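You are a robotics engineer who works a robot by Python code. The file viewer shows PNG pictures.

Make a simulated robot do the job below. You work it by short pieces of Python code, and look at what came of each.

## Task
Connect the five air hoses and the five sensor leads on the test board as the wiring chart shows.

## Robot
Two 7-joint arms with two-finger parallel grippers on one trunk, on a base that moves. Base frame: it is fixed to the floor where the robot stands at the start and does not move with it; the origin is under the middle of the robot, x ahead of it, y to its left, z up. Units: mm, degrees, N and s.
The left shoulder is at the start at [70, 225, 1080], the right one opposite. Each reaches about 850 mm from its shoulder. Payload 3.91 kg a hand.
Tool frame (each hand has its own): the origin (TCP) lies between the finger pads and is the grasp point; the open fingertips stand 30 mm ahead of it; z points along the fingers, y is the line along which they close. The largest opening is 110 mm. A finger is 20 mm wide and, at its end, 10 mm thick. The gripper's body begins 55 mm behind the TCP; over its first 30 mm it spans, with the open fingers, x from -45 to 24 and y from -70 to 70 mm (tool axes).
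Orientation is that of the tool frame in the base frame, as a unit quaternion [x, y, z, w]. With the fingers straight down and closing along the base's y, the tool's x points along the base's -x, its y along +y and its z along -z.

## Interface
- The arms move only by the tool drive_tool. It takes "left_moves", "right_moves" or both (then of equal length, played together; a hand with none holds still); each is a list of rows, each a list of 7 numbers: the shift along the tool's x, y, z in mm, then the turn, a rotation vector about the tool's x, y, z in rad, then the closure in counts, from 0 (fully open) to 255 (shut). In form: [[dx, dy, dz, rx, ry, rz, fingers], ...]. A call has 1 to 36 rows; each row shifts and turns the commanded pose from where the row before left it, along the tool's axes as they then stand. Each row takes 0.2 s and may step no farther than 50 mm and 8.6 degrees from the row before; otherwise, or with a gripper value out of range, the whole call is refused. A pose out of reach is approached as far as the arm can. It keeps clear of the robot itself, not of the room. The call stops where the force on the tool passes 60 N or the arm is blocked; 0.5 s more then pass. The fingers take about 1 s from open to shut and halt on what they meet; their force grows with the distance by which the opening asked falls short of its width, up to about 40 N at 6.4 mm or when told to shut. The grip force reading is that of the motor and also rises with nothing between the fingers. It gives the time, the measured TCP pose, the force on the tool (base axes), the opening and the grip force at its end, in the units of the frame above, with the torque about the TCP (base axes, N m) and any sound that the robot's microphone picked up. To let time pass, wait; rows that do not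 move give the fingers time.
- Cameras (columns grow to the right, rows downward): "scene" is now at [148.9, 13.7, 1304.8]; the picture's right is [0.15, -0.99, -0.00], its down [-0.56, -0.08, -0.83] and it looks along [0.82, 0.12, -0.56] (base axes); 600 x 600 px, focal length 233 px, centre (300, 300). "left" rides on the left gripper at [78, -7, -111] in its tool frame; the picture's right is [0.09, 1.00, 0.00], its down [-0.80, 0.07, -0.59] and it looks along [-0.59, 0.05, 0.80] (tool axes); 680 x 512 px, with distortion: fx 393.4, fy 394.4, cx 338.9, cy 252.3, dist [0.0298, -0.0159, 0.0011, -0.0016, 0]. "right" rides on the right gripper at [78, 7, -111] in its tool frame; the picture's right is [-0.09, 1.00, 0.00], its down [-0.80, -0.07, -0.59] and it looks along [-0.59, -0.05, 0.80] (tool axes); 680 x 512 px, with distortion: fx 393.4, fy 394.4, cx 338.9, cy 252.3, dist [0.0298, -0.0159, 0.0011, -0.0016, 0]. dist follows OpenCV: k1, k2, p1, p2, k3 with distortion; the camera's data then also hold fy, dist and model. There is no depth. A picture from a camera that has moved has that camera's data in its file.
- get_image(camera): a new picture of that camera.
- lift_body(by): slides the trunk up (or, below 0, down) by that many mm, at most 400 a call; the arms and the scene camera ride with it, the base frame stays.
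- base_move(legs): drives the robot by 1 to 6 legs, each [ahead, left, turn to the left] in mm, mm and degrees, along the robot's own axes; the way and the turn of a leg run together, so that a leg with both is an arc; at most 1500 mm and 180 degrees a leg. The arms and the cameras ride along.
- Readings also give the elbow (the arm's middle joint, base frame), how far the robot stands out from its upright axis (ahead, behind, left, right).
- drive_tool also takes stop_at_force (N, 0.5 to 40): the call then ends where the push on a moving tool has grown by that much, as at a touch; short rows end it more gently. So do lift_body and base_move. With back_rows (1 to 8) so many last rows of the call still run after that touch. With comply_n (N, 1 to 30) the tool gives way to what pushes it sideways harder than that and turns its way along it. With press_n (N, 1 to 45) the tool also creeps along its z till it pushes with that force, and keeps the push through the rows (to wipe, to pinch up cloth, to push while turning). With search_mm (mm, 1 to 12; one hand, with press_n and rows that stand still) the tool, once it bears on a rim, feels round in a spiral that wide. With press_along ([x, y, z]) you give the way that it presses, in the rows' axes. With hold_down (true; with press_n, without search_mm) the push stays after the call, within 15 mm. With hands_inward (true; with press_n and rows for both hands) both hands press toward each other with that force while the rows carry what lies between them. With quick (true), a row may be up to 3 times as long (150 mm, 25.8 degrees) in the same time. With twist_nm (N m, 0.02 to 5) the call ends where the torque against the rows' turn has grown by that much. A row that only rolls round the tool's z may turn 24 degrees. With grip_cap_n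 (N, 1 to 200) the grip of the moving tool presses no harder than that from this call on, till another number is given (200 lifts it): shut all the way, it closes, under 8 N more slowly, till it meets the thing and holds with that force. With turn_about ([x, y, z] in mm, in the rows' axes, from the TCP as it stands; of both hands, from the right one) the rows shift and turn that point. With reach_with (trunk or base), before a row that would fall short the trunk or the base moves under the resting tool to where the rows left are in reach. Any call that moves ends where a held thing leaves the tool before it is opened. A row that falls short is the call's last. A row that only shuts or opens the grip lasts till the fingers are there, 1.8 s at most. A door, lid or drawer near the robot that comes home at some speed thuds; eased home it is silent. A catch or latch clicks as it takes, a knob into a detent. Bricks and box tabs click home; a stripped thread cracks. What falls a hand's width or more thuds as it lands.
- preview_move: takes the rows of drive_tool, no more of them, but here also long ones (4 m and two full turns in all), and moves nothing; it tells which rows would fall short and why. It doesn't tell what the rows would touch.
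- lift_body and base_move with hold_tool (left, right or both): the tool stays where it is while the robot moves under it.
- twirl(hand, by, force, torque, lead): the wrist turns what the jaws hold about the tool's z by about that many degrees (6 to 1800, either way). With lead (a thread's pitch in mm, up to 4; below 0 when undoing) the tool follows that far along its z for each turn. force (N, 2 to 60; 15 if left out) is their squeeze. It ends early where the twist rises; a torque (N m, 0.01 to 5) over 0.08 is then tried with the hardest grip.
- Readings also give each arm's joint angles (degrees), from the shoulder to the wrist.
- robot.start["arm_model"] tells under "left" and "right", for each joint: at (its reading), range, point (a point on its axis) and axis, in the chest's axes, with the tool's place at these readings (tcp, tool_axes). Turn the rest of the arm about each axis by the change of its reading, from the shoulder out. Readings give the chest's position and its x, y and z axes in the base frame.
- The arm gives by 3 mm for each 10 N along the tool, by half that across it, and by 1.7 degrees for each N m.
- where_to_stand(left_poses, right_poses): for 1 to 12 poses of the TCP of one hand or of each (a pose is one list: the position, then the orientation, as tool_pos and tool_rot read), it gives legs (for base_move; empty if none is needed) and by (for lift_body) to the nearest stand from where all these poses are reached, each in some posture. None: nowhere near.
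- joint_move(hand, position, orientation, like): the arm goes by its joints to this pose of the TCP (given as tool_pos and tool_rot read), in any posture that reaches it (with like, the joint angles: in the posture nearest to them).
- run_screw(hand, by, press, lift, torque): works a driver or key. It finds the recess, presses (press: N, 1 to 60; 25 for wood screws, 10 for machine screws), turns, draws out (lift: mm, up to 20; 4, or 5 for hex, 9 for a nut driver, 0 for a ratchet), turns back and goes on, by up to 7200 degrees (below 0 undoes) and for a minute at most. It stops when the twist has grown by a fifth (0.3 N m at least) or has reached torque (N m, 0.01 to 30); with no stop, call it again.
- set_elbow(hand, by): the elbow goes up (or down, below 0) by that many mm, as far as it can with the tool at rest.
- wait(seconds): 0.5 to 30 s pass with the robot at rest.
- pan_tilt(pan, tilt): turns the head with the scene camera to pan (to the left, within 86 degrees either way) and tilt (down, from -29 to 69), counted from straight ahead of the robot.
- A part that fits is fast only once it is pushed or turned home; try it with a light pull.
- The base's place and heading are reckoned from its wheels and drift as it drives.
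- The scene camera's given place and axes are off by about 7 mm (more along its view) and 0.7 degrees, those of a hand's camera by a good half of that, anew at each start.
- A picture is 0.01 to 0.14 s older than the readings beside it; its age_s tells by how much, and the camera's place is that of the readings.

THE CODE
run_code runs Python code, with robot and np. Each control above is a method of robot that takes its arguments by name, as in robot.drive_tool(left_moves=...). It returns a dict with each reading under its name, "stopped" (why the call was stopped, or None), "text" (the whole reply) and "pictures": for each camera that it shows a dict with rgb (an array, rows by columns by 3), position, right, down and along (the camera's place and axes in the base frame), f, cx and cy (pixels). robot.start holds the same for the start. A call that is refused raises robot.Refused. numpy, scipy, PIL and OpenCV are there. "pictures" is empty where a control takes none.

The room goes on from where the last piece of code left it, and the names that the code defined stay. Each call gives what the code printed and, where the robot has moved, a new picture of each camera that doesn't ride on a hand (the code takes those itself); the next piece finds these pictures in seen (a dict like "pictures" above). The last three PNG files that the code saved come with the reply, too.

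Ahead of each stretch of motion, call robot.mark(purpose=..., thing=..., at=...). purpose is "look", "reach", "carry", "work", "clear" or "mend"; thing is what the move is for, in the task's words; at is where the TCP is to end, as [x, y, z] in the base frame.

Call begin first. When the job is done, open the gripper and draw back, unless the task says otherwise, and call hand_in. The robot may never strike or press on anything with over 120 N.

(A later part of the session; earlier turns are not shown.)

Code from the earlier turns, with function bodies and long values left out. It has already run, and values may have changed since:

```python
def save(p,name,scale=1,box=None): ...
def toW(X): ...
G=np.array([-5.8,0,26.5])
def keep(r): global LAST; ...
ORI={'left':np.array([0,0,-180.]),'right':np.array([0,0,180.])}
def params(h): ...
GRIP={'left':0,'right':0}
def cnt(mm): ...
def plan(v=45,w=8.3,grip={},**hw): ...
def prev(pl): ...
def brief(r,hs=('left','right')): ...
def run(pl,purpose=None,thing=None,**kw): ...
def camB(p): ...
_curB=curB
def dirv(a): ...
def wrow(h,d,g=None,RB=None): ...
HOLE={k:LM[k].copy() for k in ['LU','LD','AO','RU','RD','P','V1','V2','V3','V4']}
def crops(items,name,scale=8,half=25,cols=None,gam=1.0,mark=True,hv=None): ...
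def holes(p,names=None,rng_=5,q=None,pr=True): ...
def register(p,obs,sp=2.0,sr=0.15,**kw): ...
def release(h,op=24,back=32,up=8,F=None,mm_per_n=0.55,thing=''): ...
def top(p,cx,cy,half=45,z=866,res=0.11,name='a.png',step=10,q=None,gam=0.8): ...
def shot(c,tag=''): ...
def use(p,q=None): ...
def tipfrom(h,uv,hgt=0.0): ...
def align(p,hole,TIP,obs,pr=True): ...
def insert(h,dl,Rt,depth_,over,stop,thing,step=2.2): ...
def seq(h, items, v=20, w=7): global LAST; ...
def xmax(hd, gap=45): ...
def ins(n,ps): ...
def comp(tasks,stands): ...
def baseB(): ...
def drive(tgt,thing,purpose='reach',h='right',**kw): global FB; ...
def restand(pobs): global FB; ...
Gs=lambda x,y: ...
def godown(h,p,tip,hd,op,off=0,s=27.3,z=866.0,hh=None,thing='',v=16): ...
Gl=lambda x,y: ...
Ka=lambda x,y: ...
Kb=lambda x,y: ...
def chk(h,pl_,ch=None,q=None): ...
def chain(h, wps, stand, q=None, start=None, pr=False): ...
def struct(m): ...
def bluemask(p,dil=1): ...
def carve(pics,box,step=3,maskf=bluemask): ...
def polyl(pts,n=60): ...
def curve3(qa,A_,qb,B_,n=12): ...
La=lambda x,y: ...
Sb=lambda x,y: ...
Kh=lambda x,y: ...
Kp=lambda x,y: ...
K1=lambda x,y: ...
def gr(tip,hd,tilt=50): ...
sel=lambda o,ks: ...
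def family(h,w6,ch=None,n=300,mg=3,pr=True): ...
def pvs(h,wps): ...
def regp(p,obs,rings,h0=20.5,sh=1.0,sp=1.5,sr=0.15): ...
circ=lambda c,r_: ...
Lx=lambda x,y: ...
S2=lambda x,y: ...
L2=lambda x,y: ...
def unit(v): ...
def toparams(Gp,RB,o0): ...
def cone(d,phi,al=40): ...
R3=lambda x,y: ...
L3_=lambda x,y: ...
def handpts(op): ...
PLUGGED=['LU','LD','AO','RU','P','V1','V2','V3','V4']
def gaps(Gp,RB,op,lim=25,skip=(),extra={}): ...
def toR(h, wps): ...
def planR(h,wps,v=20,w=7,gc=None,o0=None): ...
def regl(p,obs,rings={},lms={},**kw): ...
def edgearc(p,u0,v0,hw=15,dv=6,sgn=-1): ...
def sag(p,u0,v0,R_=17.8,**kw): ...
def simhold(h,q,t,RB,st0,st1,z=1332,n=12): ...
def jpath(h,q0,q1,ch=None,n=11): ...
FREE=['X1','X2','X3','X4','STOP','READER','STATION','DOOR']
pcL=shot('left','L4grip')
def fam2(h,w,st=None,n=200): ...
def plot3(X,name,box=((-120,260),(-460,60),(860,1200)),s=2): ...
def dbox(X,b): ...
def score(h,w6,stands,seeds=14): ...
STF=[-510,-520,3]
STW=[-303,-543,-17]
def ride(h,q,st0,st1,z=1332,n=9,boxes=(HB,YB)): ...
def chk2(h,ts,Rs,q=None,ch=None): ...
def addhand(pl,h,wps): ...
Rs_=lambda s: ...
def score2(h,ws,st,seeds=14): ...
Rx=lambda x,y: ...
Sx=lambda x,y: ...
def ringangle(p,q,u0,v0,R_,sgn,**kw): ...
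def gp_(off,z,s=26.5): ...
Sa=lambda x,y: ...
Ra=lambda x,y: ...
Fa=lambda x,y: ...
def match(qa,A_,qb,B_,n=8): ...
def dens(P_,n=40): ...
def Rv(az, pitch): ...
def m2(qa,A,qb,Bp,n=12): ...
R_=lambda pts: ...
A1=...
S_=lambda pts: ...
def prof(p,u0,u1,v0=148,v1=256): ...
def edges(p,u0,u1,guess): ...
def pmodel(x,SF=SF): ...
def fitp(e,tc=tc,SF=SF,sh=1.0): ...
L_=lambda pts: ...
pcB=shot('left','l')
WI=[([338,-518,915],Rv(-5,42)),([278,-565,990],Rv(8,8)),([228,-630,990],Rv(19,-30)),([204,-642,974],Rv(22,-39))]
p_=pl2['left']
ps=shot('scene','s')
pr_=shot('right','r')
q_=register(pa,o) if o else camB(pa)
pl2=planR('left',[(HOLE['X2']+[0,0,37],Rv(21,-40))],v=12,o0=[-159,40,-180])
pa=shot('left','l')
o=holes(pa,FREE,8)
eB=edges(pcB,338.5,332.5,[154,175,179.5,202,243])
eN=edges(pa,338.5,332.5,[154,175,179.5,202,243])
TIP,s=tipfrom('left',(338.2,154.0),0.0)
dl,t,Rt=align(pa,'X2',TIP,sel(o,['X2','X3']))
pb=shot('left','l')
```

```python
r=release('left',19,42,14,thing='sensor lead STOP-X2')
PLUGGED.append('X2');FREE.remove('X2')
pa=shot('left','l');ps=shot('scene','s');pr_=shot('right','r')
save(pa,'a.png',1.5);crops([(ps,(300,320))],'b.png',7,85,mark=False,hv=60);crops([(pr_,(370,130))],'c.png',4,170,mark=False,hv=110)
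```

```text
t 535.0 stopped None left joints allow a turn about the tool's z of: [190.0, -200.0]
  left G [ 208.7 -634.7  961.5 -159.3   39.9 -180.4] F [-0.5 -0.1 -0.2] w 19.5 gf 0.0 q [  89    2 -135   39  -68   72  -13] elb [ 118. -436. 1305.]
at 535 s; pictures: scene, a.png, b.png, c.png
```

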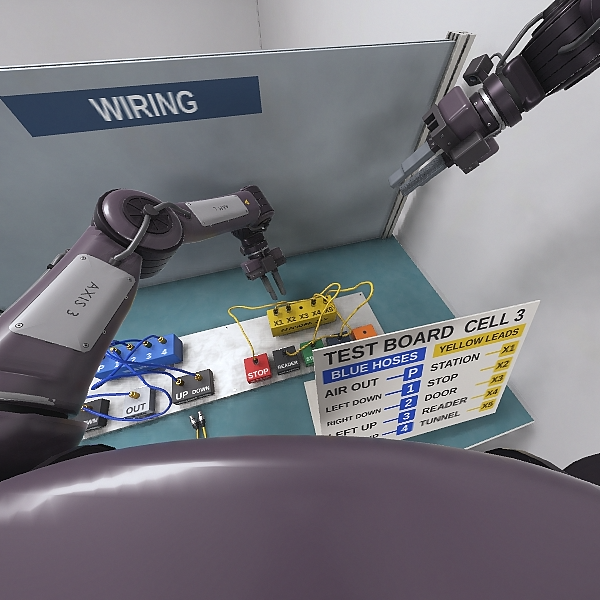

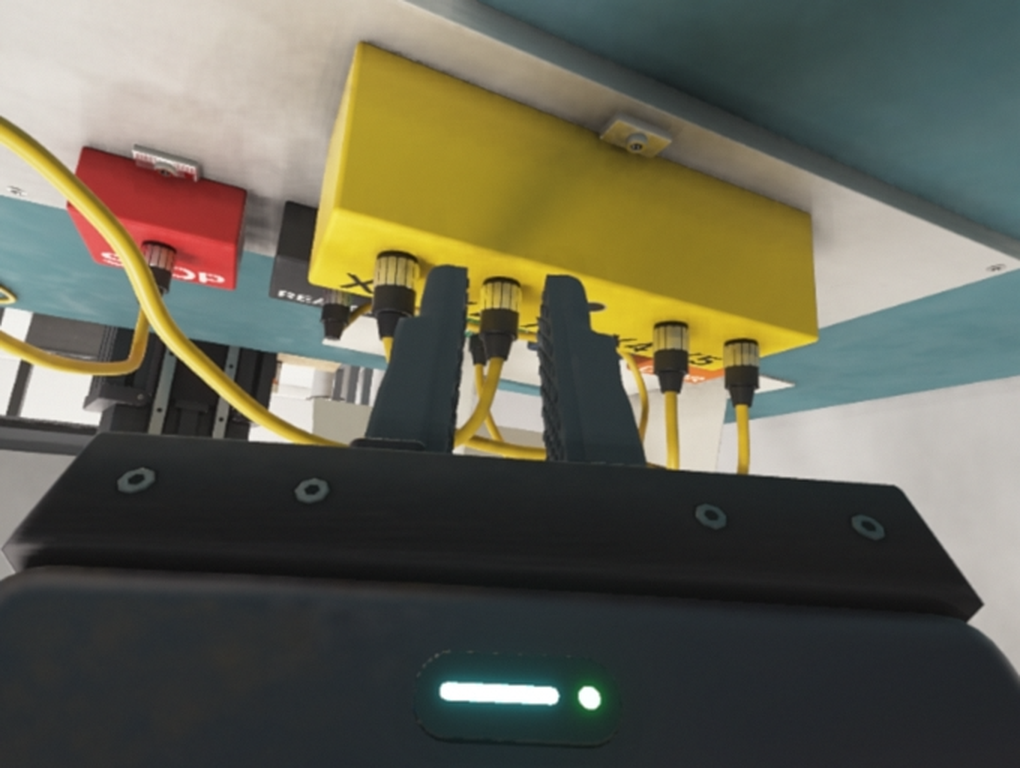

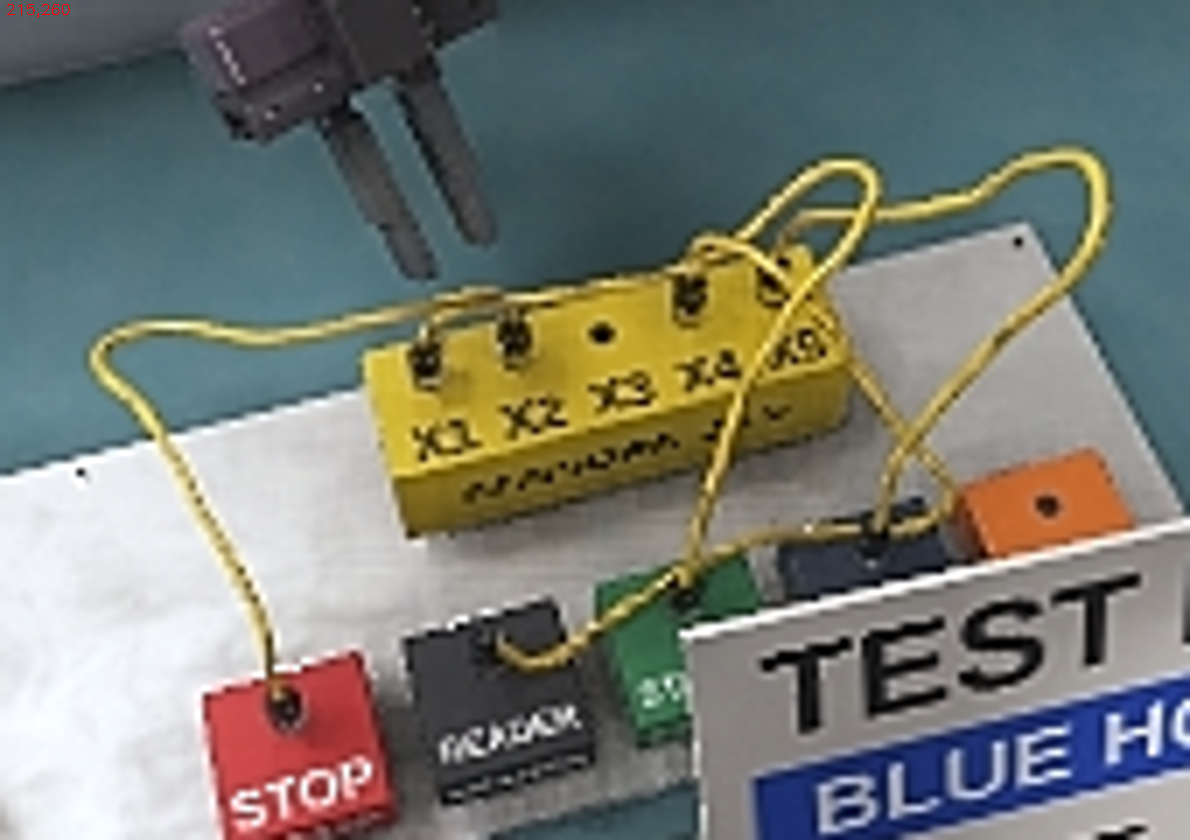

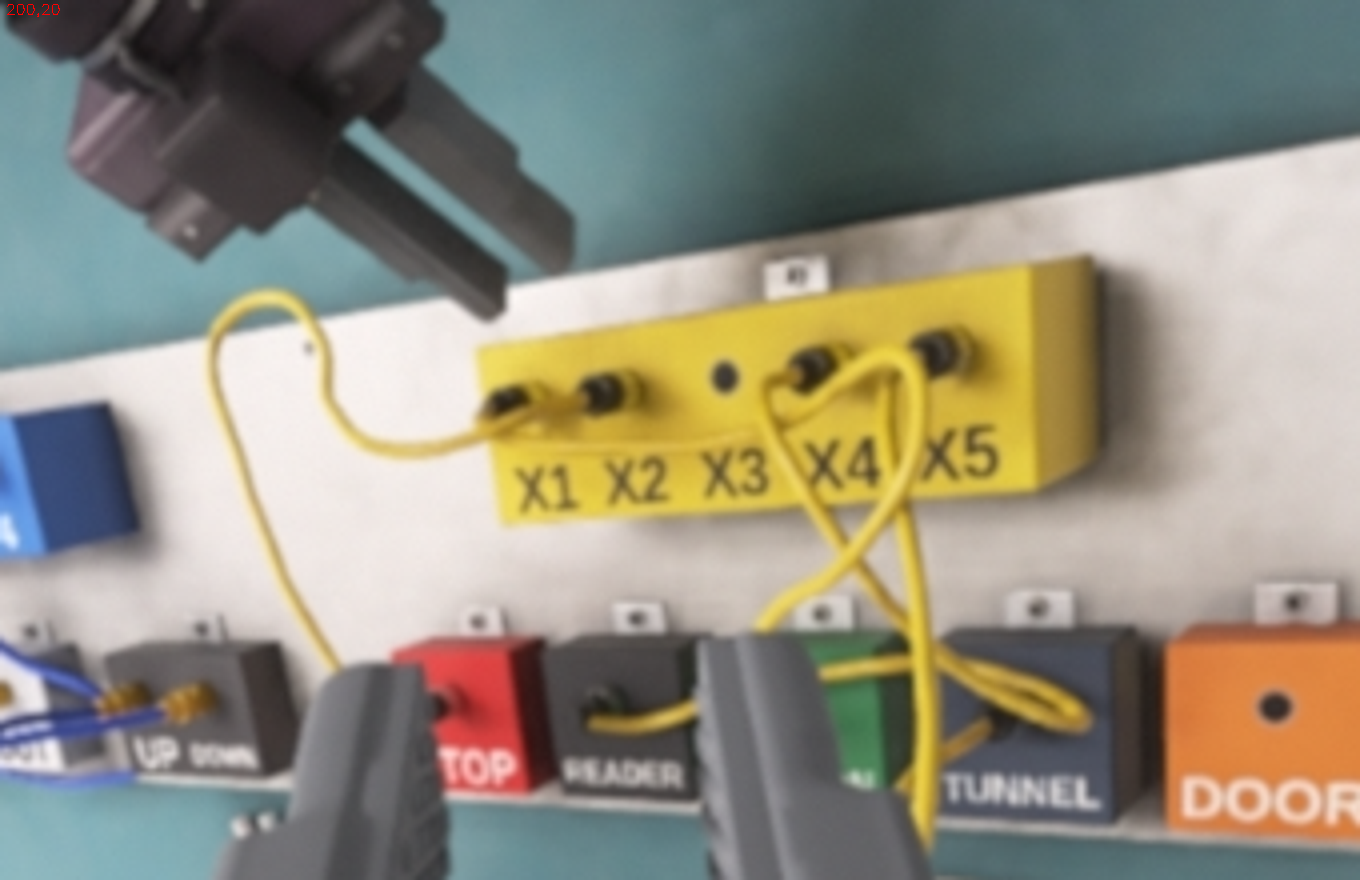

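```python
qs,qr2=camB(ps),camB(pr_)
AR3=match(qs,np.array([(500,298),(400,318),(280,340),(150,327),(98,355),(150,420),(230,560),(270,670)])/7+[215,260],qr2,np.array([(560,405),(480,432),(400,452),(335,420),(322,340),(275,295),(215,345),(235,460),(290,600),(335,665)])/4+[200,20],12)
WA=[([218,-615,1015],Rv(20,-26)),([185,-555,1055],Rv(16,0)),([112,-512,1050],Rv(8,26))]
pl2=planR('left',WA,v=32,w=8,gc=cnt(13),o0=[8,26,0]);prev(pl2)
p_=pl2['left'];lg=chk2('left',p_['ts'],p_['Rs'])
for t_,R__ in list(zip(p_['ts'],p_['Rs'].as_matrix()))[::2]: print((t_+R__@G).round(0),gaps(t_+R__@G,R__,19,45,extra={'sta':A1,'stop':AR3}))
ride('left',lg[-1][0],baseB(),STF)
```

```text
[ 168. -646.  981.] 0.0 [ 164. -618.  990.] 0.1 [ 130. -590. 1046.] 0.1 [ 174. -565.  980.] 0.0 [ 202. -537.  952.] 0.1 [ 195. -513.  979.] 0.0 [ 207. -488.  944.] 0.1 [ 160. -505.  972.] 0.0 [ 130. -515.  973.] 0.1 [ 154. -512.  871.] 0.1 [ 156. -511.  794.] 0.1 [ 149. -506.  746.] 9.9 
10 rows; every row is in reach
left chart 80 hoses 83 err 0 qmin [  89.    2. -136.   39.  -78.  -13.  -12.] qmax [ 119.   34. -114.  136.  -66.   73.   40.] end [ 119.   27. -119.  136.  -78.  -13.   40.]
[ 209. -635.  961.] f-1/plugX1 20 f-1/sta 25 f-1/yel 27 f+1/plugX2 28 f-1/plugX2 29 f+1/yel 34 f-1/stop 39 f+1/stop 40 f+1/plugX1 41 f+1/sta 44
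[ 217. -622. 1002.] f-1/stop 42
[ 210. -591. 1039.] 
[ 185. -555. 1055.] 
[ 149. -528. 1054.] f+1/stop 43
[ 112. -512. 1050.] 
left ride [108, -508, 1059] c86 h81 y19 | [80, -488, 1059] c89 h63 y38 | [52, -468, 1059] c90 h48 y59 | [22, -448, 1059] c96 h49 y86 | [-8, -428, 1059] c111 h57 y116 | [-38, -408, 1059] c130 h62 y148 | [-70, -389, 1059] c149 h81 y180 | [-102, -370, 1059] c171 h110 y214 | [-135, -351, 1059] c196 h142 y248
at 535 s; pictures: scene
```

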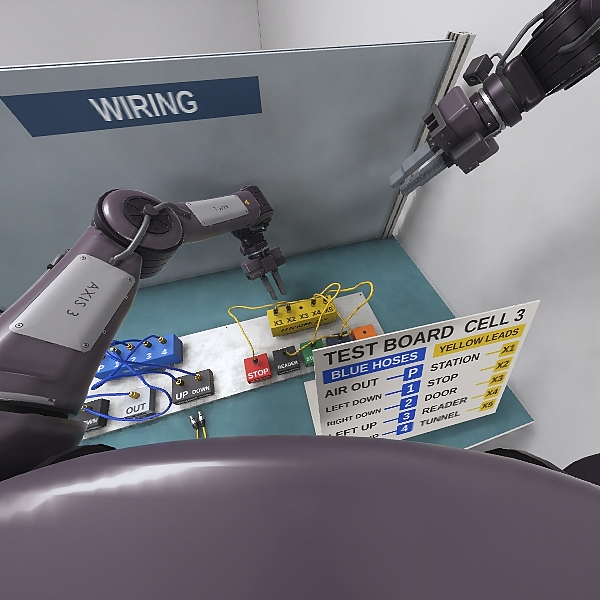

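```python
r=run(pl2,'reach','sensor lead DOOR-X3')
if not r['stopped']:
    r=drive(STF,'sensor lead DOOR-X3','reach','left')
    for hh in ORI: ORI[hh]=ORI[hh]+[20,0,0]
ps=shot('scene','s');pa=shot('left','l');pr_=shot('right','r')
os_=holes(ps,['X3'],12)
save(pa,'b.png',1.5);top(pa,-70,-365,70,res=0.14,name='a.png')
```

```text
t 538.5 stopped None left joints allow a turn about the tool's z of: [220.0, -130.0]
  left G [ 111.5 -513.7 1051.8    8.1   26.3   -0. ] F [-0.9  0.1 -1.2] w 13.6 gf 0.0 q [ 122   24 -123  136  -74  -12   42] elb [  91. -315. 1474.]
from [-301.89 -539.17  -16.86] leg [-210.    -6.1   19.9]
t 540.7 stopped None
  left G [-128.  -357.  1052.    27.4   26.1   -0.2] F [-1.1  0.4  0.5] w 13.6 gf 0.0 q [ 122   24 -123  136  -74  -12   42] elb [-211. -174. 1472.]
  right G [  23.3 -669.9 1286.1   82.1   35.    70.5] F [-1.   0.6 -0.3] w 24.4 gf 0.1 q [ 128   52 -107   91  -71   44  -48] elb [-259. -959. 1449.]
base [-508.28 -519.83    2.54]
X3 [ 0.8 -2.1] 0.95 0.57 |
at 541 s; pictures: scene, b.png, a.png
```

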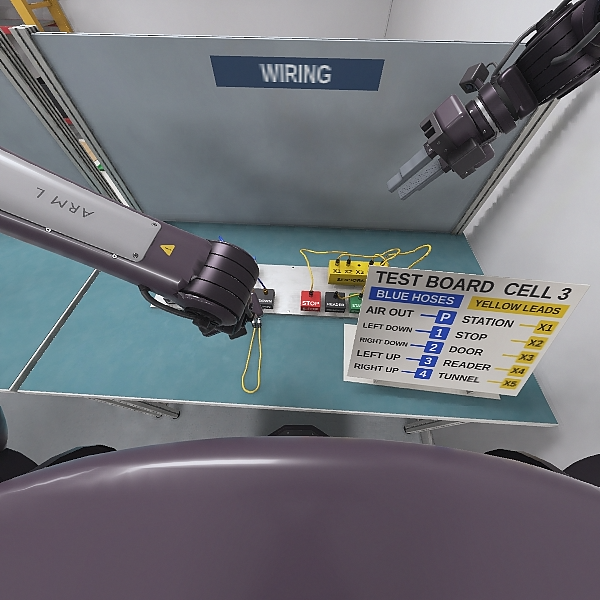

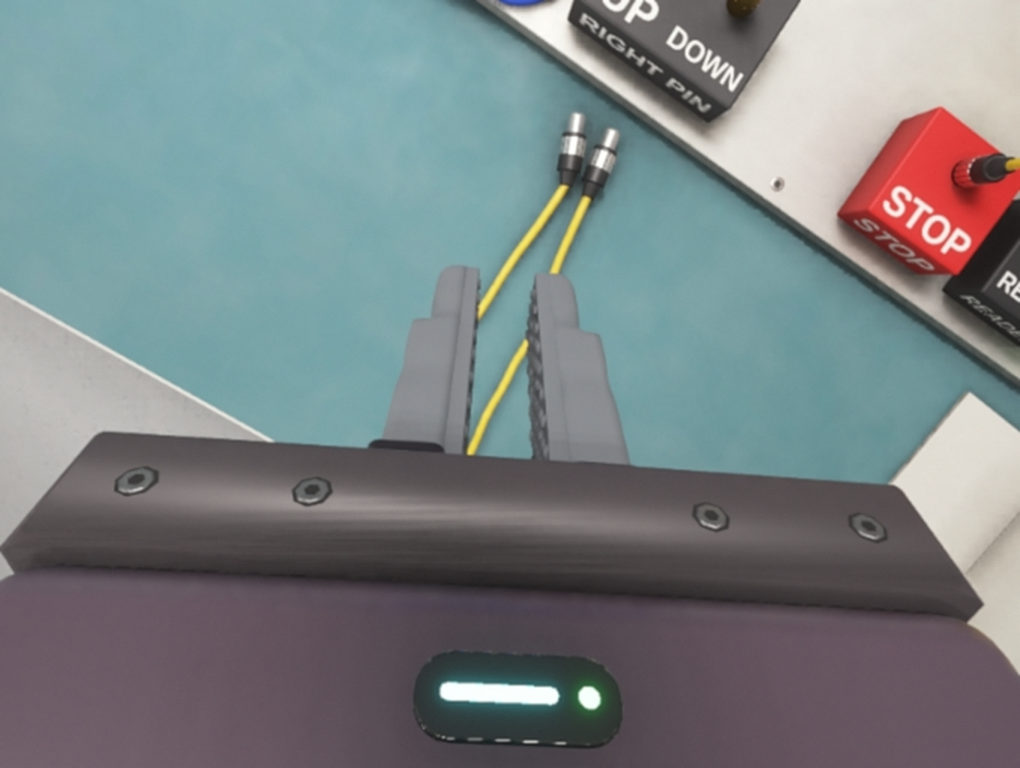

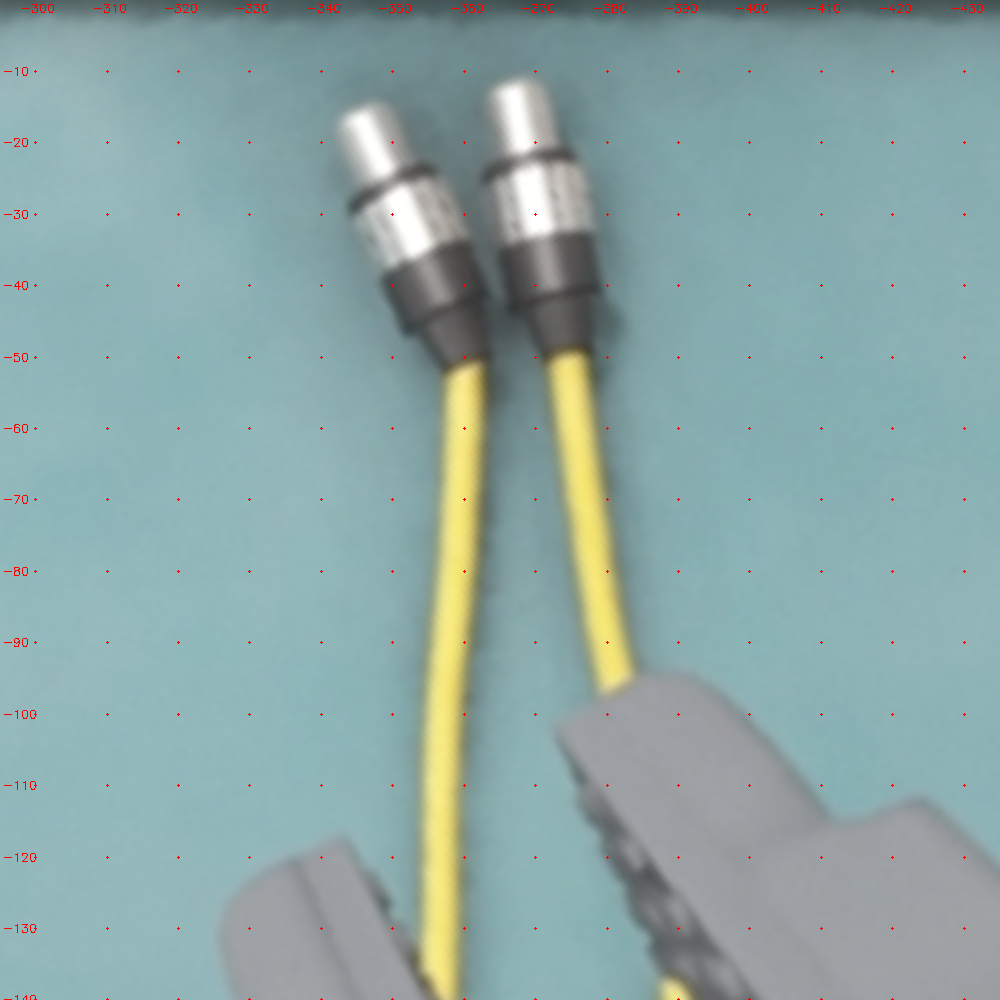

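```python
restand([(ps,os_)])
pl2=plan(v=30,left=[[-98,-358,950,12,42,0],[-80,-359,895,6,50,0]]);prev(pl2)
r=run(pl2,'reach','sensor lead DOOR-X3')
pa=shot('left','l');top(pa,-55,-365,50,z=863,res=0.1,name='a.png')
```

```text
stand shift [ 0.57 -1.97  0.01] cost 0.0 [-0.  0.  0.  0.  0.  0.]
base [-508.94 -517.77    2.53]
7 rows; every row is in reach
t 542.8 stopped None left joints allow a turn about the tool's z of: [190.0, -360.0]
  left G [ -78.3 -358.6  893.7    5.9   50.1    0.1] F [-0.9 -0.8  0.5] w 13.6 gf 0.0 q [  92   12 -146  117  -54  -70   20] elb [-156. -227. 1328.]
at 543 s; pictures: scene, a.png
```

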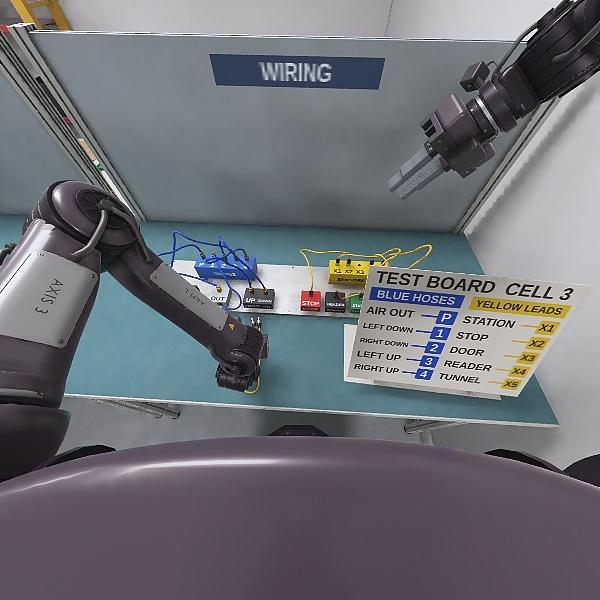

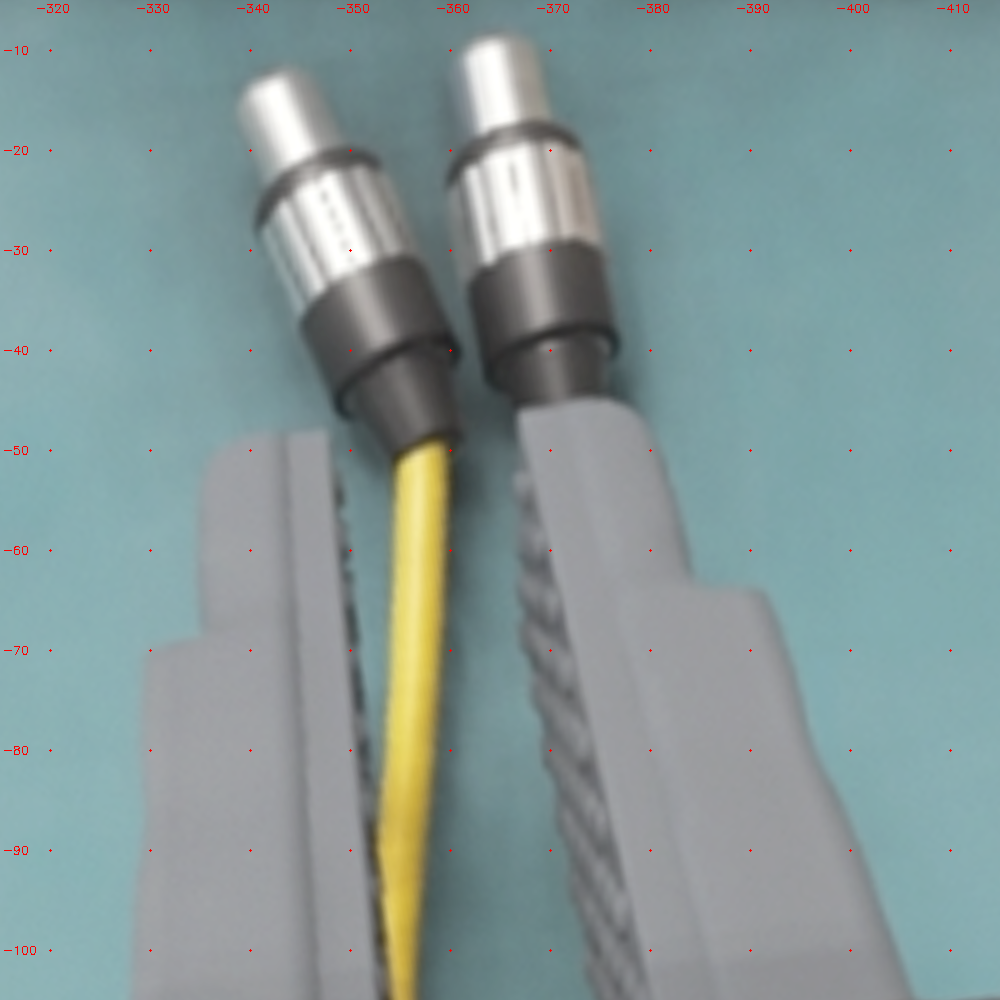

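```python
use(pa)
pl2=plan(v=10,left=[[-78,-354,880,4,50,0],[-78,-354,866.3,4,50,0]]);prev(pl2)
r=run(pl2,'reach','sensor lead DOOR-X3',stop_at_force=8)
pb=shot('left','l')
if not r['stopped']:
    r=keep(robot.drive_tool(left_moves=[[0,0,0,0,0,0,cnt(x)] for x in(22,31,40,49,49)]));GRIP['left']=cnt(49);brief(r,['left'])
pc_=shot('left','l');top(pb,-55,-365,50,z=865,res=0.12,name='a.png');top(pc_,-55,-365,50,z=866,res=0.1,name='b.png')
```

```text
4 rows; every row is in reach
t 546.6 stopped None left joints allow a turn about the tool's z of: [110.0, -360.0]
  left G [ -78.3 -352.8  866.6    4.2   49.8   -0.3] F [0.1 0.2 0. ] w 13.6 gf 0.0 q [  56   45 -126  113   48  -64 -107] elb [-283.  -79. 1200.]
t 548.1 stopped None left joints allow a turn about the tool's z of: [110.0, -360.0]
  left G [ -78.8 -352.8  866.9    3.9   50.1   -0.3] F [-0.1  0.3  0.3] w 49.7 gf 0.0 q [  56   45 -126  113   49  -64 -108] elb [-279.  -84. 1198.]
at 548 s; pictures: scene, a.png, b.png
```

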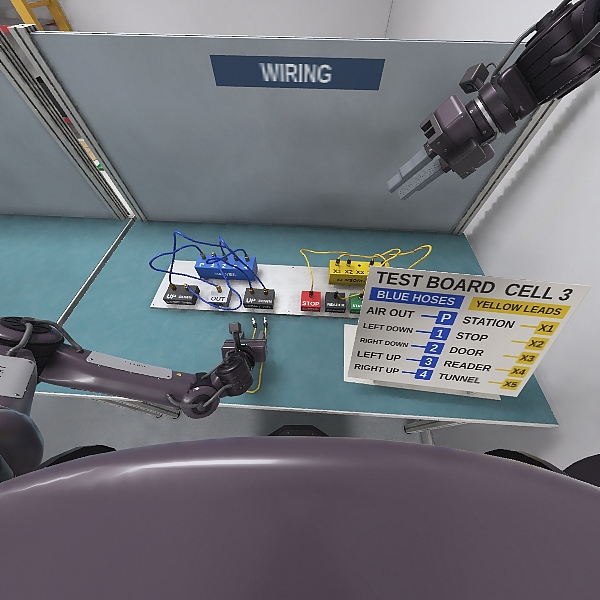

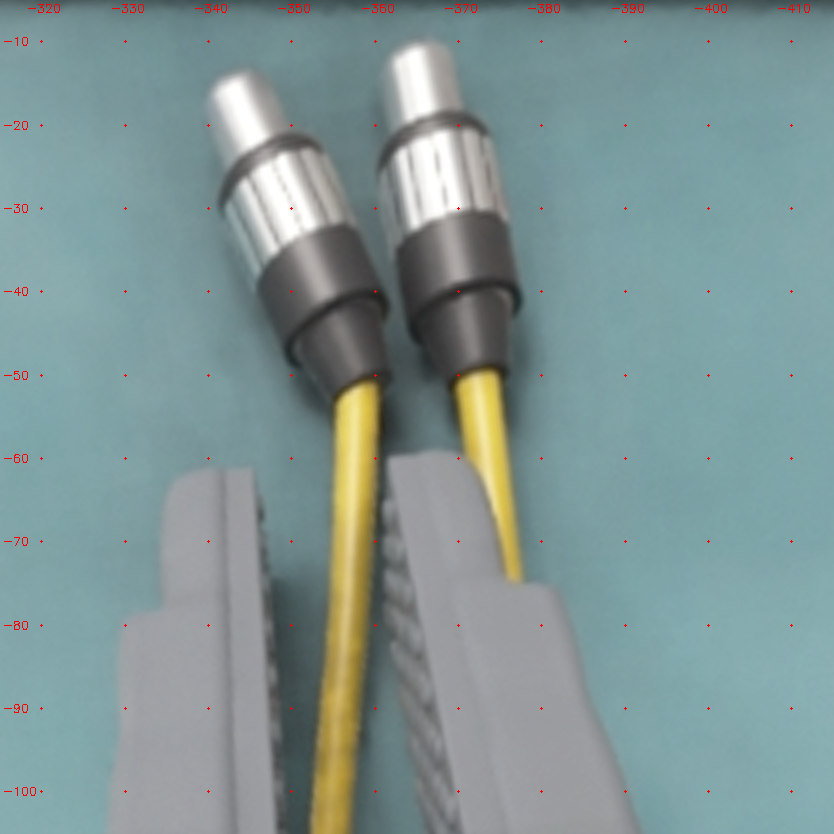

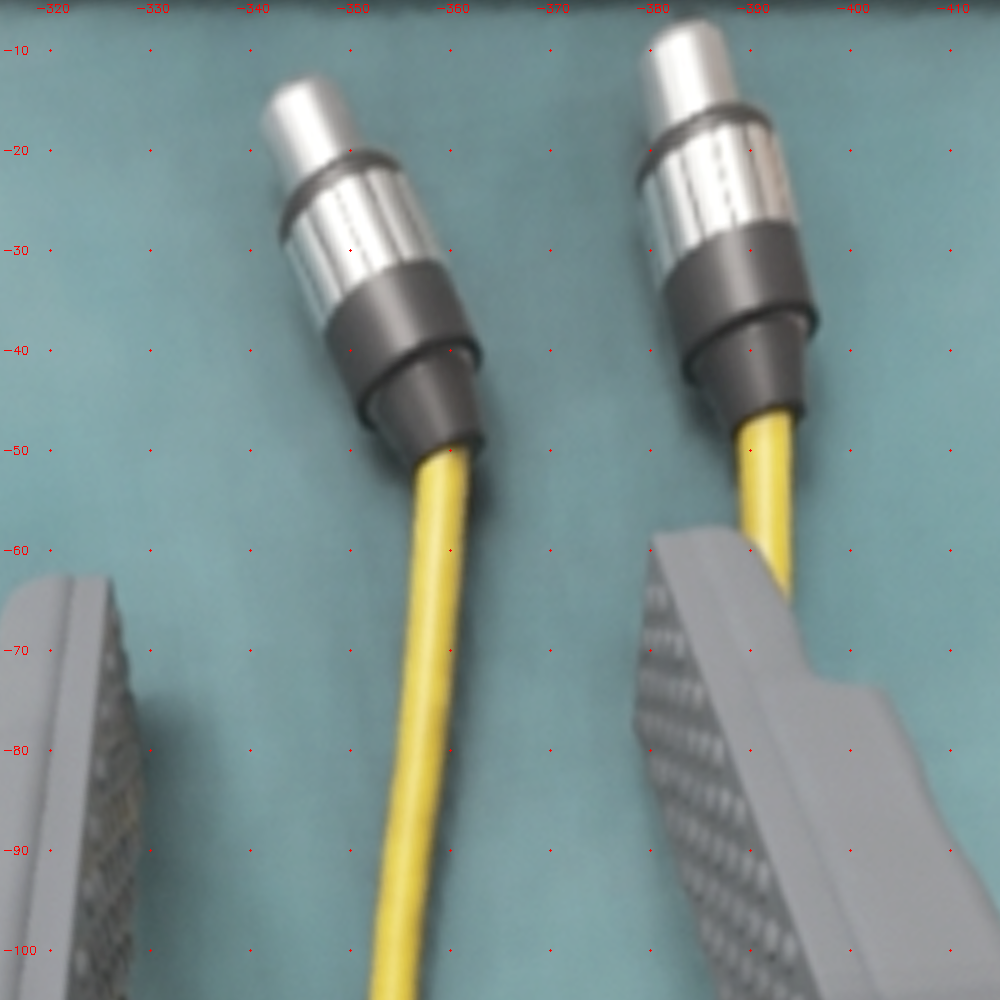

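```python
use(pc_);gp=np.array([-13,-344.5,0])-30.4*dirv(21)
pl2=seq('left',[([[-72,-357,866.6,7,50,0]],cnt(23)),([[gp[0],gp[1],866.2,16,50,0]],None)],v=11,w=5)
r=run(pl2,'reach','sensor lead DOOR-X3')
pb=shot('left','l')
crops([(pb,(340,205)),(pcL,(340,205))],'a.png',5,75,gam=0.8,mark=False,hv=75)
```

```text
t 549.6 stopped None left joints allow a turn about the tool's z of: [200.0, -320.0]
  left G [ -42.3 -355.9  865.4   16.2   49.6    0.3] F [-2.4 -0.3  2.9] w 22.7 gf 0.2 q [  50   40 -112  106   40  -74 -101] elb [-279. -103. 1172.]
at 550 s; pictures: scene, a.png
```

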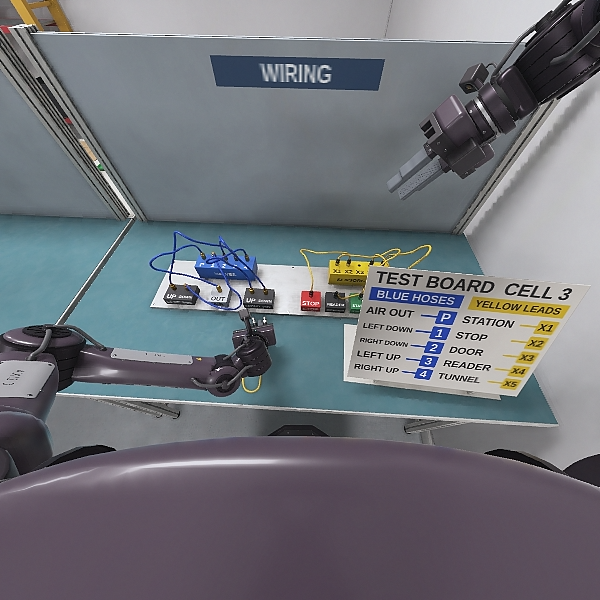

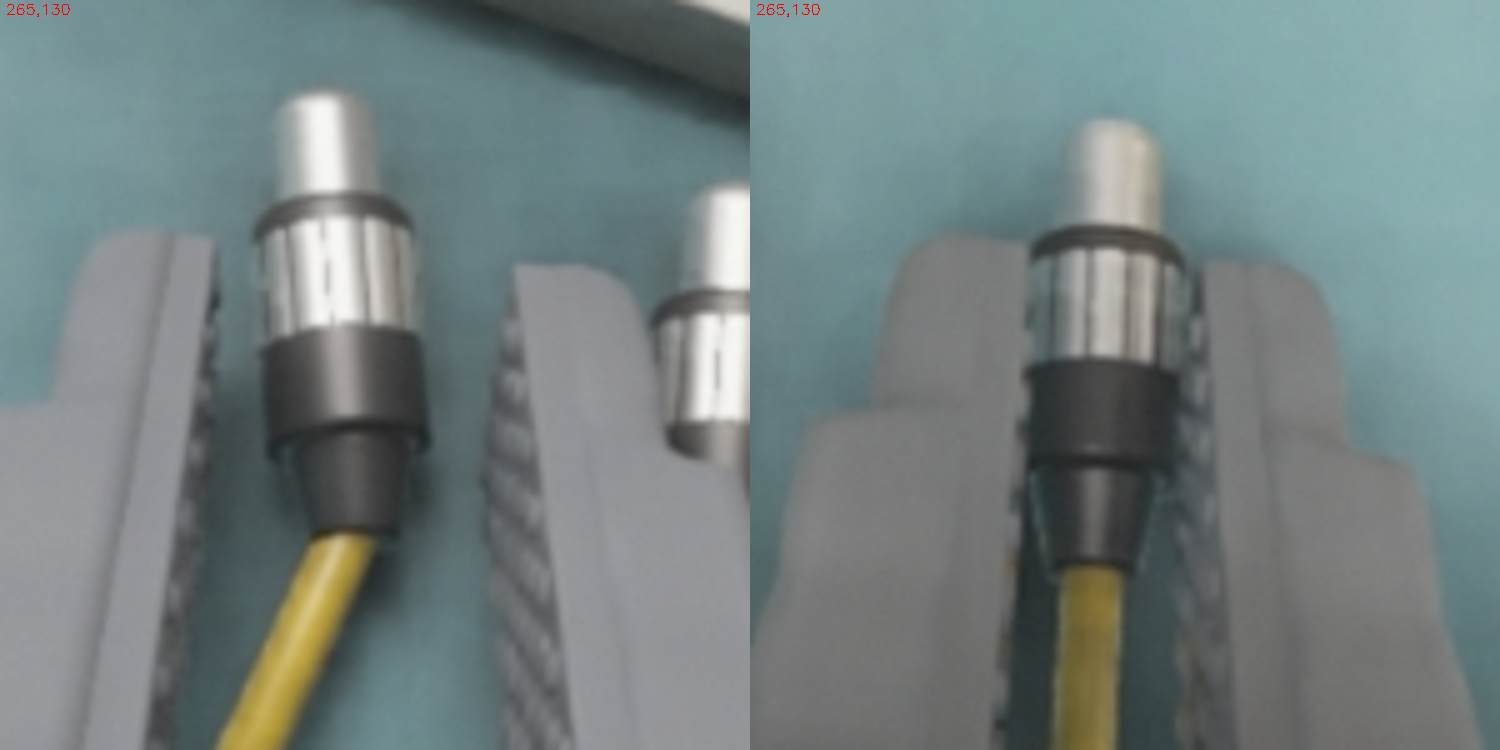

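```python
h='left';d_=dirv(16)*1.8+[0,0,1.0]+1.5*dirv(106)
r=keep(robot.drive_tool(left_moves=[wrow(h,d_),[0,0,0,0,0,0,255]]));GRIP[h]=255;brief(r,[h])
pcC=shot('left','l')
crops([(pcC,(340,205)),(pcL,(340,205))],'a.png',5,55,gam=0.8,mark=False,hv=75)
eC=edges(pcC,338.5,332.5,[153,174,179,201,242]);print(eC)
```

```text
t 550.4 stopped None left joints allow a turn about the tool's z of: [200.0, -320.0]
  left G [ -40.5 -353.9  865.3   15.8   50.2    0. ] F [ 0.2  0.4 -0.3] w 12.2 gf 40.4 q [  51   40 -113  106   40  -74 -101] elb [-280. -104. 1178.]
[155.   175.17 180.27 201.65 243.91]
at 551 s; pictures: scene, a.png
```

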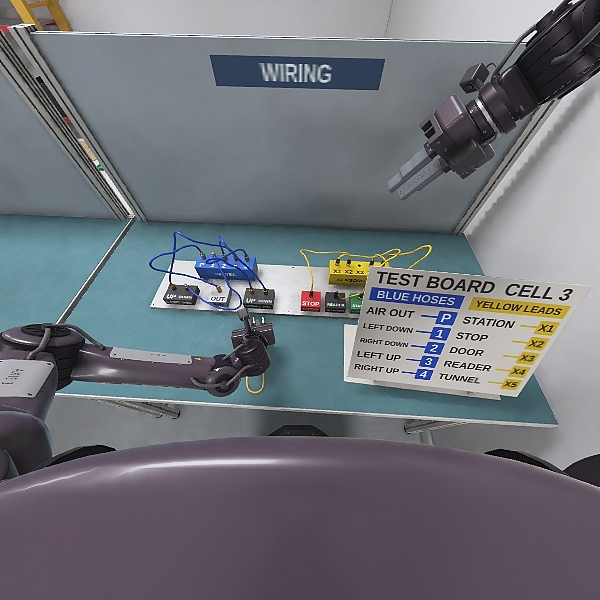

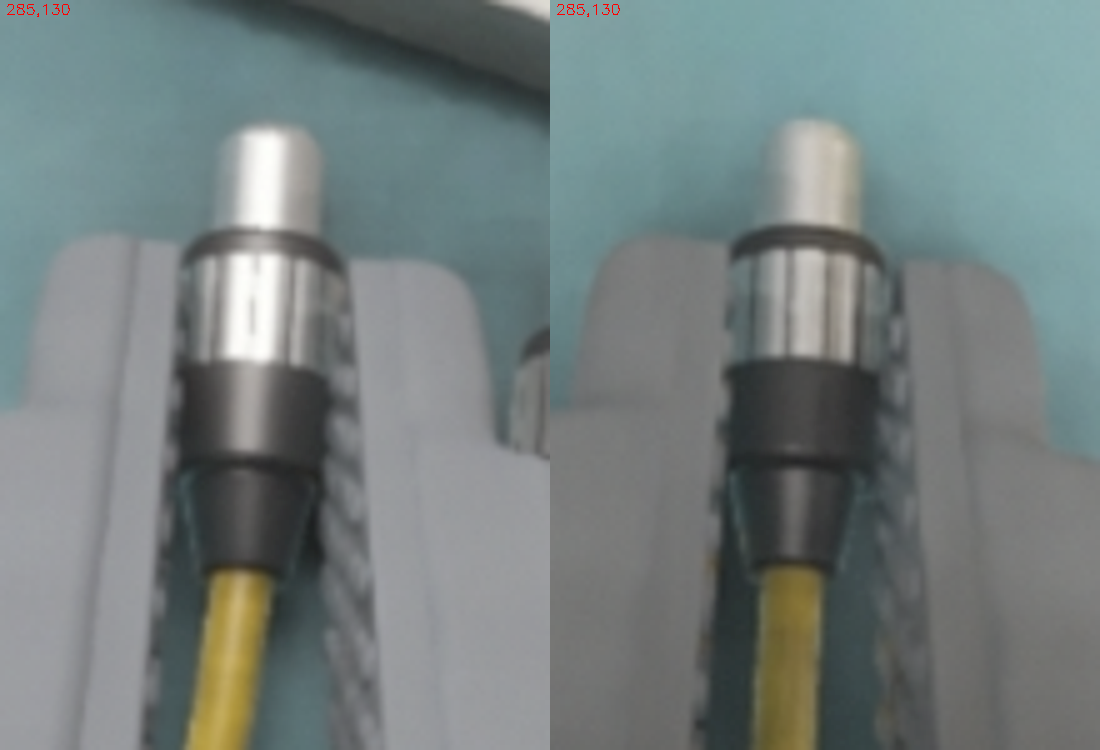

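```python
WJ=[[-48,-358,960,10,46,0],[-50,-366,1130,-8,42,0],[-45,-374,1310,-20,50,0],[-35,-380,1470,-22,68,0]]
pl2=plan(v=38,left=WJ);prev(pl2)
p_=pl2['left'];lg=chk2('left',p_['ts'],p_['Rs'])
for l,t_ in zip(lg[::2],p_['ts'][::2]): print(t_.round(0),l[0].round(0),l[2][3].round(0),round(l[1]))
ride('left',lg[-1][0],baseB(),STW,n=5)
```

```text
17 rows; every row is in reach
left chart 177 hoses 54 err 60 qmin [  -5.  -17. -112.  106.  -35. -113. -163.] qmax [  52.   51.   -3.  141.   40.  -74. -101.] end [  52.  -17.   -8.  133.  -19. -113. -163.]
[ -57. -358.  887.] [  50.   40. -112.  106.   40.  -74. -101.] [-277. -103. 1171.] 0
[ -61. -360.  943.] [  46.   48.  -99.  117.   29.  -76. -104.] [-307.  -73. 1180.] 0
[ -63. -361. 1017.] [  17.   48.  -55.  129.    6.  -78. -116.] [-388.  -73. 1134.] 0
[ -63. -363. 1092.] [  -5.   18.  -18.  137.  -12.  -86. -146.] [-457. -205. 1044.] 0
[ -63. -364. 1167.] [   1.  -17.   -3.  140.  -35. -102. -163.] [-419. -378. 1047.] 0
[ -62. -366. 1242.] [  13.  -17.   -7.  140.  -31. -113. -163.] [-359. -377. 1059.] 25
[ -61. -368. 1317.] [  22.  -17.   -9.  141.  -29. -113. -163.] [-318. -375. 1076.] 47
[ -59. -370. 1392.] [  34.  -17.   -9.  139.  -24. -113. -163.] [-268. -373. 1107.] 58
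[ -57. -371. 1467.] [  48.  -17.   -8.  135.  -20. -113. -163.] [-220. -371. 1156.] 58
left ride [-29, -396, 1466] c224 h178 y288 | [31, -444, 1466] c171 h121 y221 | [88, -492, 1466] c124 h81 y157 | [141, -541, 1466] c88 h68 y97 | [190, -589, 1466] c67 h87 y45
at 551 s; pictures: scene
```

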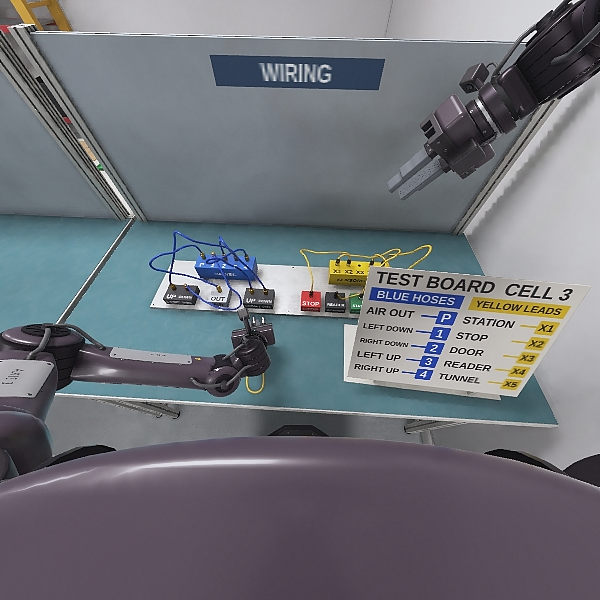

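```python
for WJ in ([[-48,-358,940,4,38,0],[-50,-366,1060,-16,30,0],[-45,-372,1200,-28,38,0],[-42,-376,1340,-30,52,0],[-35,-380,1470,-26,68,0]],
           [[-48,-358,930,8,34,0],[-50,-362,1030,-4,22,0],[-45,-370,1180,-22,34,0],[-42,-376,1340,-30,52,0],[-35,-380,1470,-26,68,0]]):
    pl2=plan(v=38,left=WJ);prev(pl2)
    p_=pl2['left'];lg=chk2('left',p_['ts'],p_['Rs'])
    for l,t_ in zip(lg[::2],p_['ts'][::2]): print(t_.round(0),l[0].round(0),l[2][3].round(0),round(l[1]))
```

```text
17 rows; every row is in reach
left chart 177 hoses 54 err 125 qmin [  -1.    3. -112.  106.  -72.  -85. -120.] qmax [ 50.  49.   2. 143.  40. -65. -98.] end [  43.    3.    2.  136.  -72.  -66. -108.]
[ -57. -358.  887.] [  50.   40. -112.  106.   40.  -74. -101.] [-277. -103. 1171.] 0
[ -59. -358.  940.] [ 24.  49. -66. 119.  -3. -71. -99.] [-365.  -71. 1144.] 0
[ -59. -361. 1015.] [  -1.    3.   -2.  123.  -72.  -85. -111.] [-436. -275. 1033.] 0
[ -58. -364. 1090.] [  -1.    3.   -2.  130.  -72.  -83. -120.] [-434. -275. 1033.] 51
[ -56. -366. 1165.] [   3.    3.   -4.  136.  -72.  -83. -120.] [-415. -275. 1034.] 83
[ -55. -367. 1241.] [   7.    3.   -3.  141.  -72.  -78. -120.] [-391. -273. 1038.] 105
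[ -56. -367. 1316.] [  14.    3.    1.  143.  -72.  -70. -120.] [-356. -271. 1047.] 119
[ -57. -368. 1391.] [  25.    3.    2.  142.  -72.  -66. -115.] [-307. -268. 1068.] 125
[ -56. -370. 1467.] [  39.    3.    2.  138.  -72.  -65. -109.] [-247. -265. 1111.] 119
18 rows; every row is in reach
left chart 177 hoses 40 err 77 qmin [  -2.  -18. -112.  106.  -52. -113. -167.] qmax [  52.   46.    2.  140.   40.  -73. -100.] end [  52.  -18.   -8.  133.  -16. -113. -167.]
[ -57. -358.  887.] [  50.   40. -112.  106.   40.  -74. -101.] [-277. -103. 1171.] 0
[ -58. -359.  927.] [  22.   46.  -64.  116.   -2.  -73. -100.] [-368.  -82. 1131.] 0
[ -56. -360.  999.] [  -2.    2.   -7.  120.  -51.  -92. -122.] [-440. -279. 1032.] 0
[ -55. -362. 1071.] [   3.  -13.   -3.  125.  -32. -109. -158.] [-411. -356. 1042.] 0
[ -54. -365. 1143.] [   7.  -18.   -3.  131.  -33. -113. -167.] [-388. -379. 1052.] 16
[ -54. -366. 1215.] [  12.  -18.   -7.  136.  -33. -113. -167.] [-366. -379. 1058.] 43
[ -56. -367. 1287.] [  19.  -18.   -9.  139.  -30. -113. -167.] [-333. -378. 1070.] 64
[ -57. -367. 1359.] [  29.  -18.  -10.  139.  -25. -113. -167.] [-290. -377. 1093.] 76
[ -57. -369. 1431.] [  41.  -18.  -10.  137.  -19. -113. -167.] [-242. -374. 1132.] 74
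[ -55. -370. 1485.] [  52.  -18.   -8.  133.  -16. -113. -167.] [-209. -372. 1171.] 64
at 551 s; pictures: scene
```

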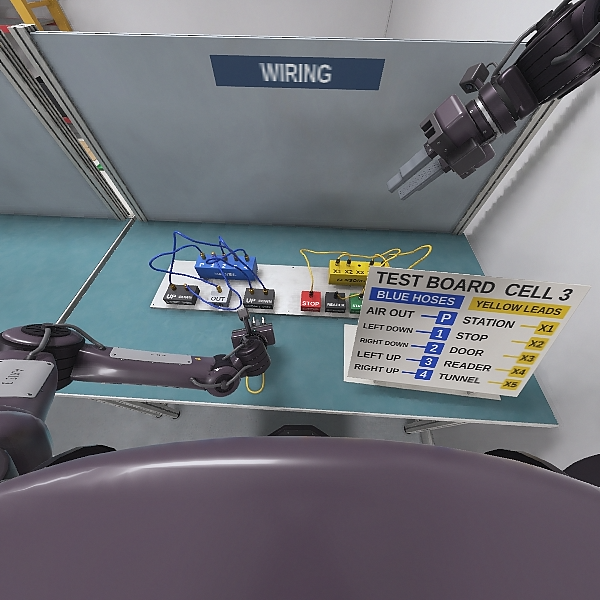

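```python
pl2=plan(v=26,w=6,left=[[-46,-357,920,8,44,0],[-48,-362,975,-4,38,0]])
r=run(pl2,'carry','sensor lead DOOR-X3')
```

```text
t 552.4 stopped None left joints allow a turn about the tool's z of: [120.0, -260.0]
  left G [ -48.4 -361.9  975.5   -3.5   37.4    0.1] F [0.1 0.5 0.3] w 12.1 gf 39.7 q [  7  35 -25 125 -56 -70 -89] elb [-412. -124. 1086.]
at 553 s; pictures: scene
```

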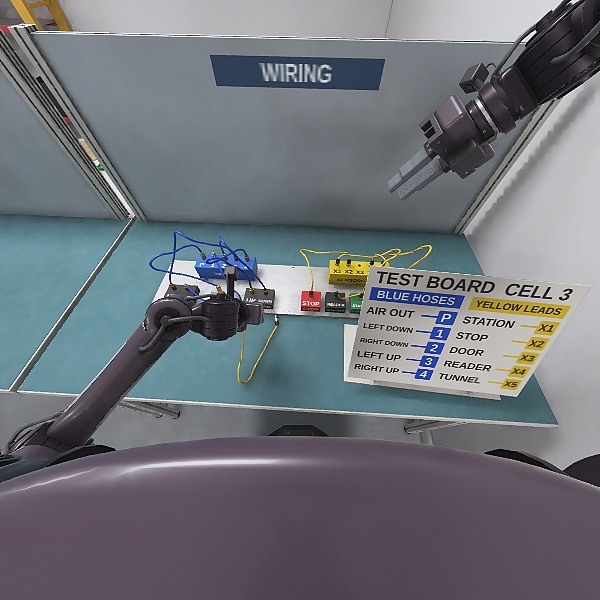

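```python
Q=family('left',params('left'))
```

```text
[ 115.   28. -144.  126.  -36.  -40.  -14.] elb [-203. -147. 1431.] clear 188
   [ 103.   40. -130.  125.  -44.  -44.  -24.] elb [-222.  -97. 1374.] clear 188
   [  90.   48. -115.  125.  -50.  -48.  -32.] elb [-244.  -70. 1323.] clear 188
   [ 35.  49. -54. 124. -62. -61. -59.] elb [-332.  -67. 1168.] clear 188
   [  77.   51. -100.  124.  -54.  -51.  -39.] elb [-263.  -59. 1283.] clear 188
   [ 48.  52. -69. 124. -60. -57. -52.] elb [-308.  -57. 1204.] clear 188
   [ 64.  53. -86. 124. -57. -54. -44.] elb [-282.  -55. 1247.] clear 188
   [-10.  -4. -25. 124.  58. -70. 133.] elb [-483. -318. 1035.] clear 188
   [-10.   8. -27. 125.  43. -74. 157.] elb [-485. -259. 1036.] clear 188
   [ -10.   17.  -23.  127.   12.  -75. -169.] elb [-487. -211. 1045.] clear 188
   [  -5.   24.  -18.  126.  -29.  -75. -127.] elb [-462. -172. 1056.] clear 188
   [   2.   30.  -21.  125.  -49.  -73. -102.] elb [-429. -144. 1070.] clear 188
   [ 10.  36. -27. 124. -59. -70. -85.] elb [-398. -117. 1091.] clear 188
at 553 s; pictures: none, as the robot has not moved
```

```python
robot.mark(purpose='carry',thing='sensor lead DOOR-X3',at=list(map(float,toW(_curB('left')[0]))))
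r=keep(robot.set_elbow(hand='left',by=270));brief(r,['left'])
WJ=[[-50,-366,1090,-16,34,0],[-45,-372,1220,-28,40,0],[-42,-376,1350,-30,52,0],[-35,-380,1470,-26,68,0]]
pl2=plan(v=36,left=WJ);prev(pl2)
p_=pl2['left'];lg=chk2('left',p_['ts'],p_['Rs'])
for l,t_ in zip(lg[::2],p_['ts'][::2]): print(t_.round(0),l[0].round(0),l[2][3].round(0),round(l[1]))
```

```text
t 555.7 stopped None
  left G [ -47.7 -362.1  975.6   -3.5   37.4    0.1] F [ 0.2 -0.9 -0.4] w 12.1 gf 39.8 q [  99   44 -126  126  -45  -46  -28] elb [-233.  -84. 1358.]
15 rows; every row is in reach
left chart 188 hoses 58 err 0 qmin [  97.   44. -124.  125.  -67.  -46.  -46.] qmax [136.  65. -79. 133. -46.   7. -28.] end [136.  64. -79. 126. -66.   2. -42.]
[ -59. -361. 1000.] [  97.   44. -124.  125.  -46.  -46.  -28.] [-231.  -84. 1353.] 0
[ -60. -362. 1052.] [ 103.   49. -117.  129.  -54.  -35.  -31.] [-253.  -65. 1372.] 0
[ -60. -363. 1121.] [ 111.   54. -110.  132.  -61.  -21.  -35.] [-279.  -49. 1396.] 0
[ -58. -365. 1191.] [ 117.   59. -103.  133.  -64.  -10.  -43.] [-308.  -35. 1408.] 0
[ -56. -366. 1260.] [123.  63. -96. 133. -66.  -1. -46.] [-329.  -27. 1418.] 0
[ -57. -367. 1329.] [128.  64. -90. 131. -67.   5. -46.] [-345.  -23. 1426.] 0
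[ -57. -368. 1399.] [132.  65. -85. 129. -67.   7. -46.] [-355.  -22. 1433.] 0
[ -56. -370. 1468.] [135.  64. -81. 126. -66.   4. -43.] [-359.  -25. 1443.] 0
at 556 s; pictures: scene
```

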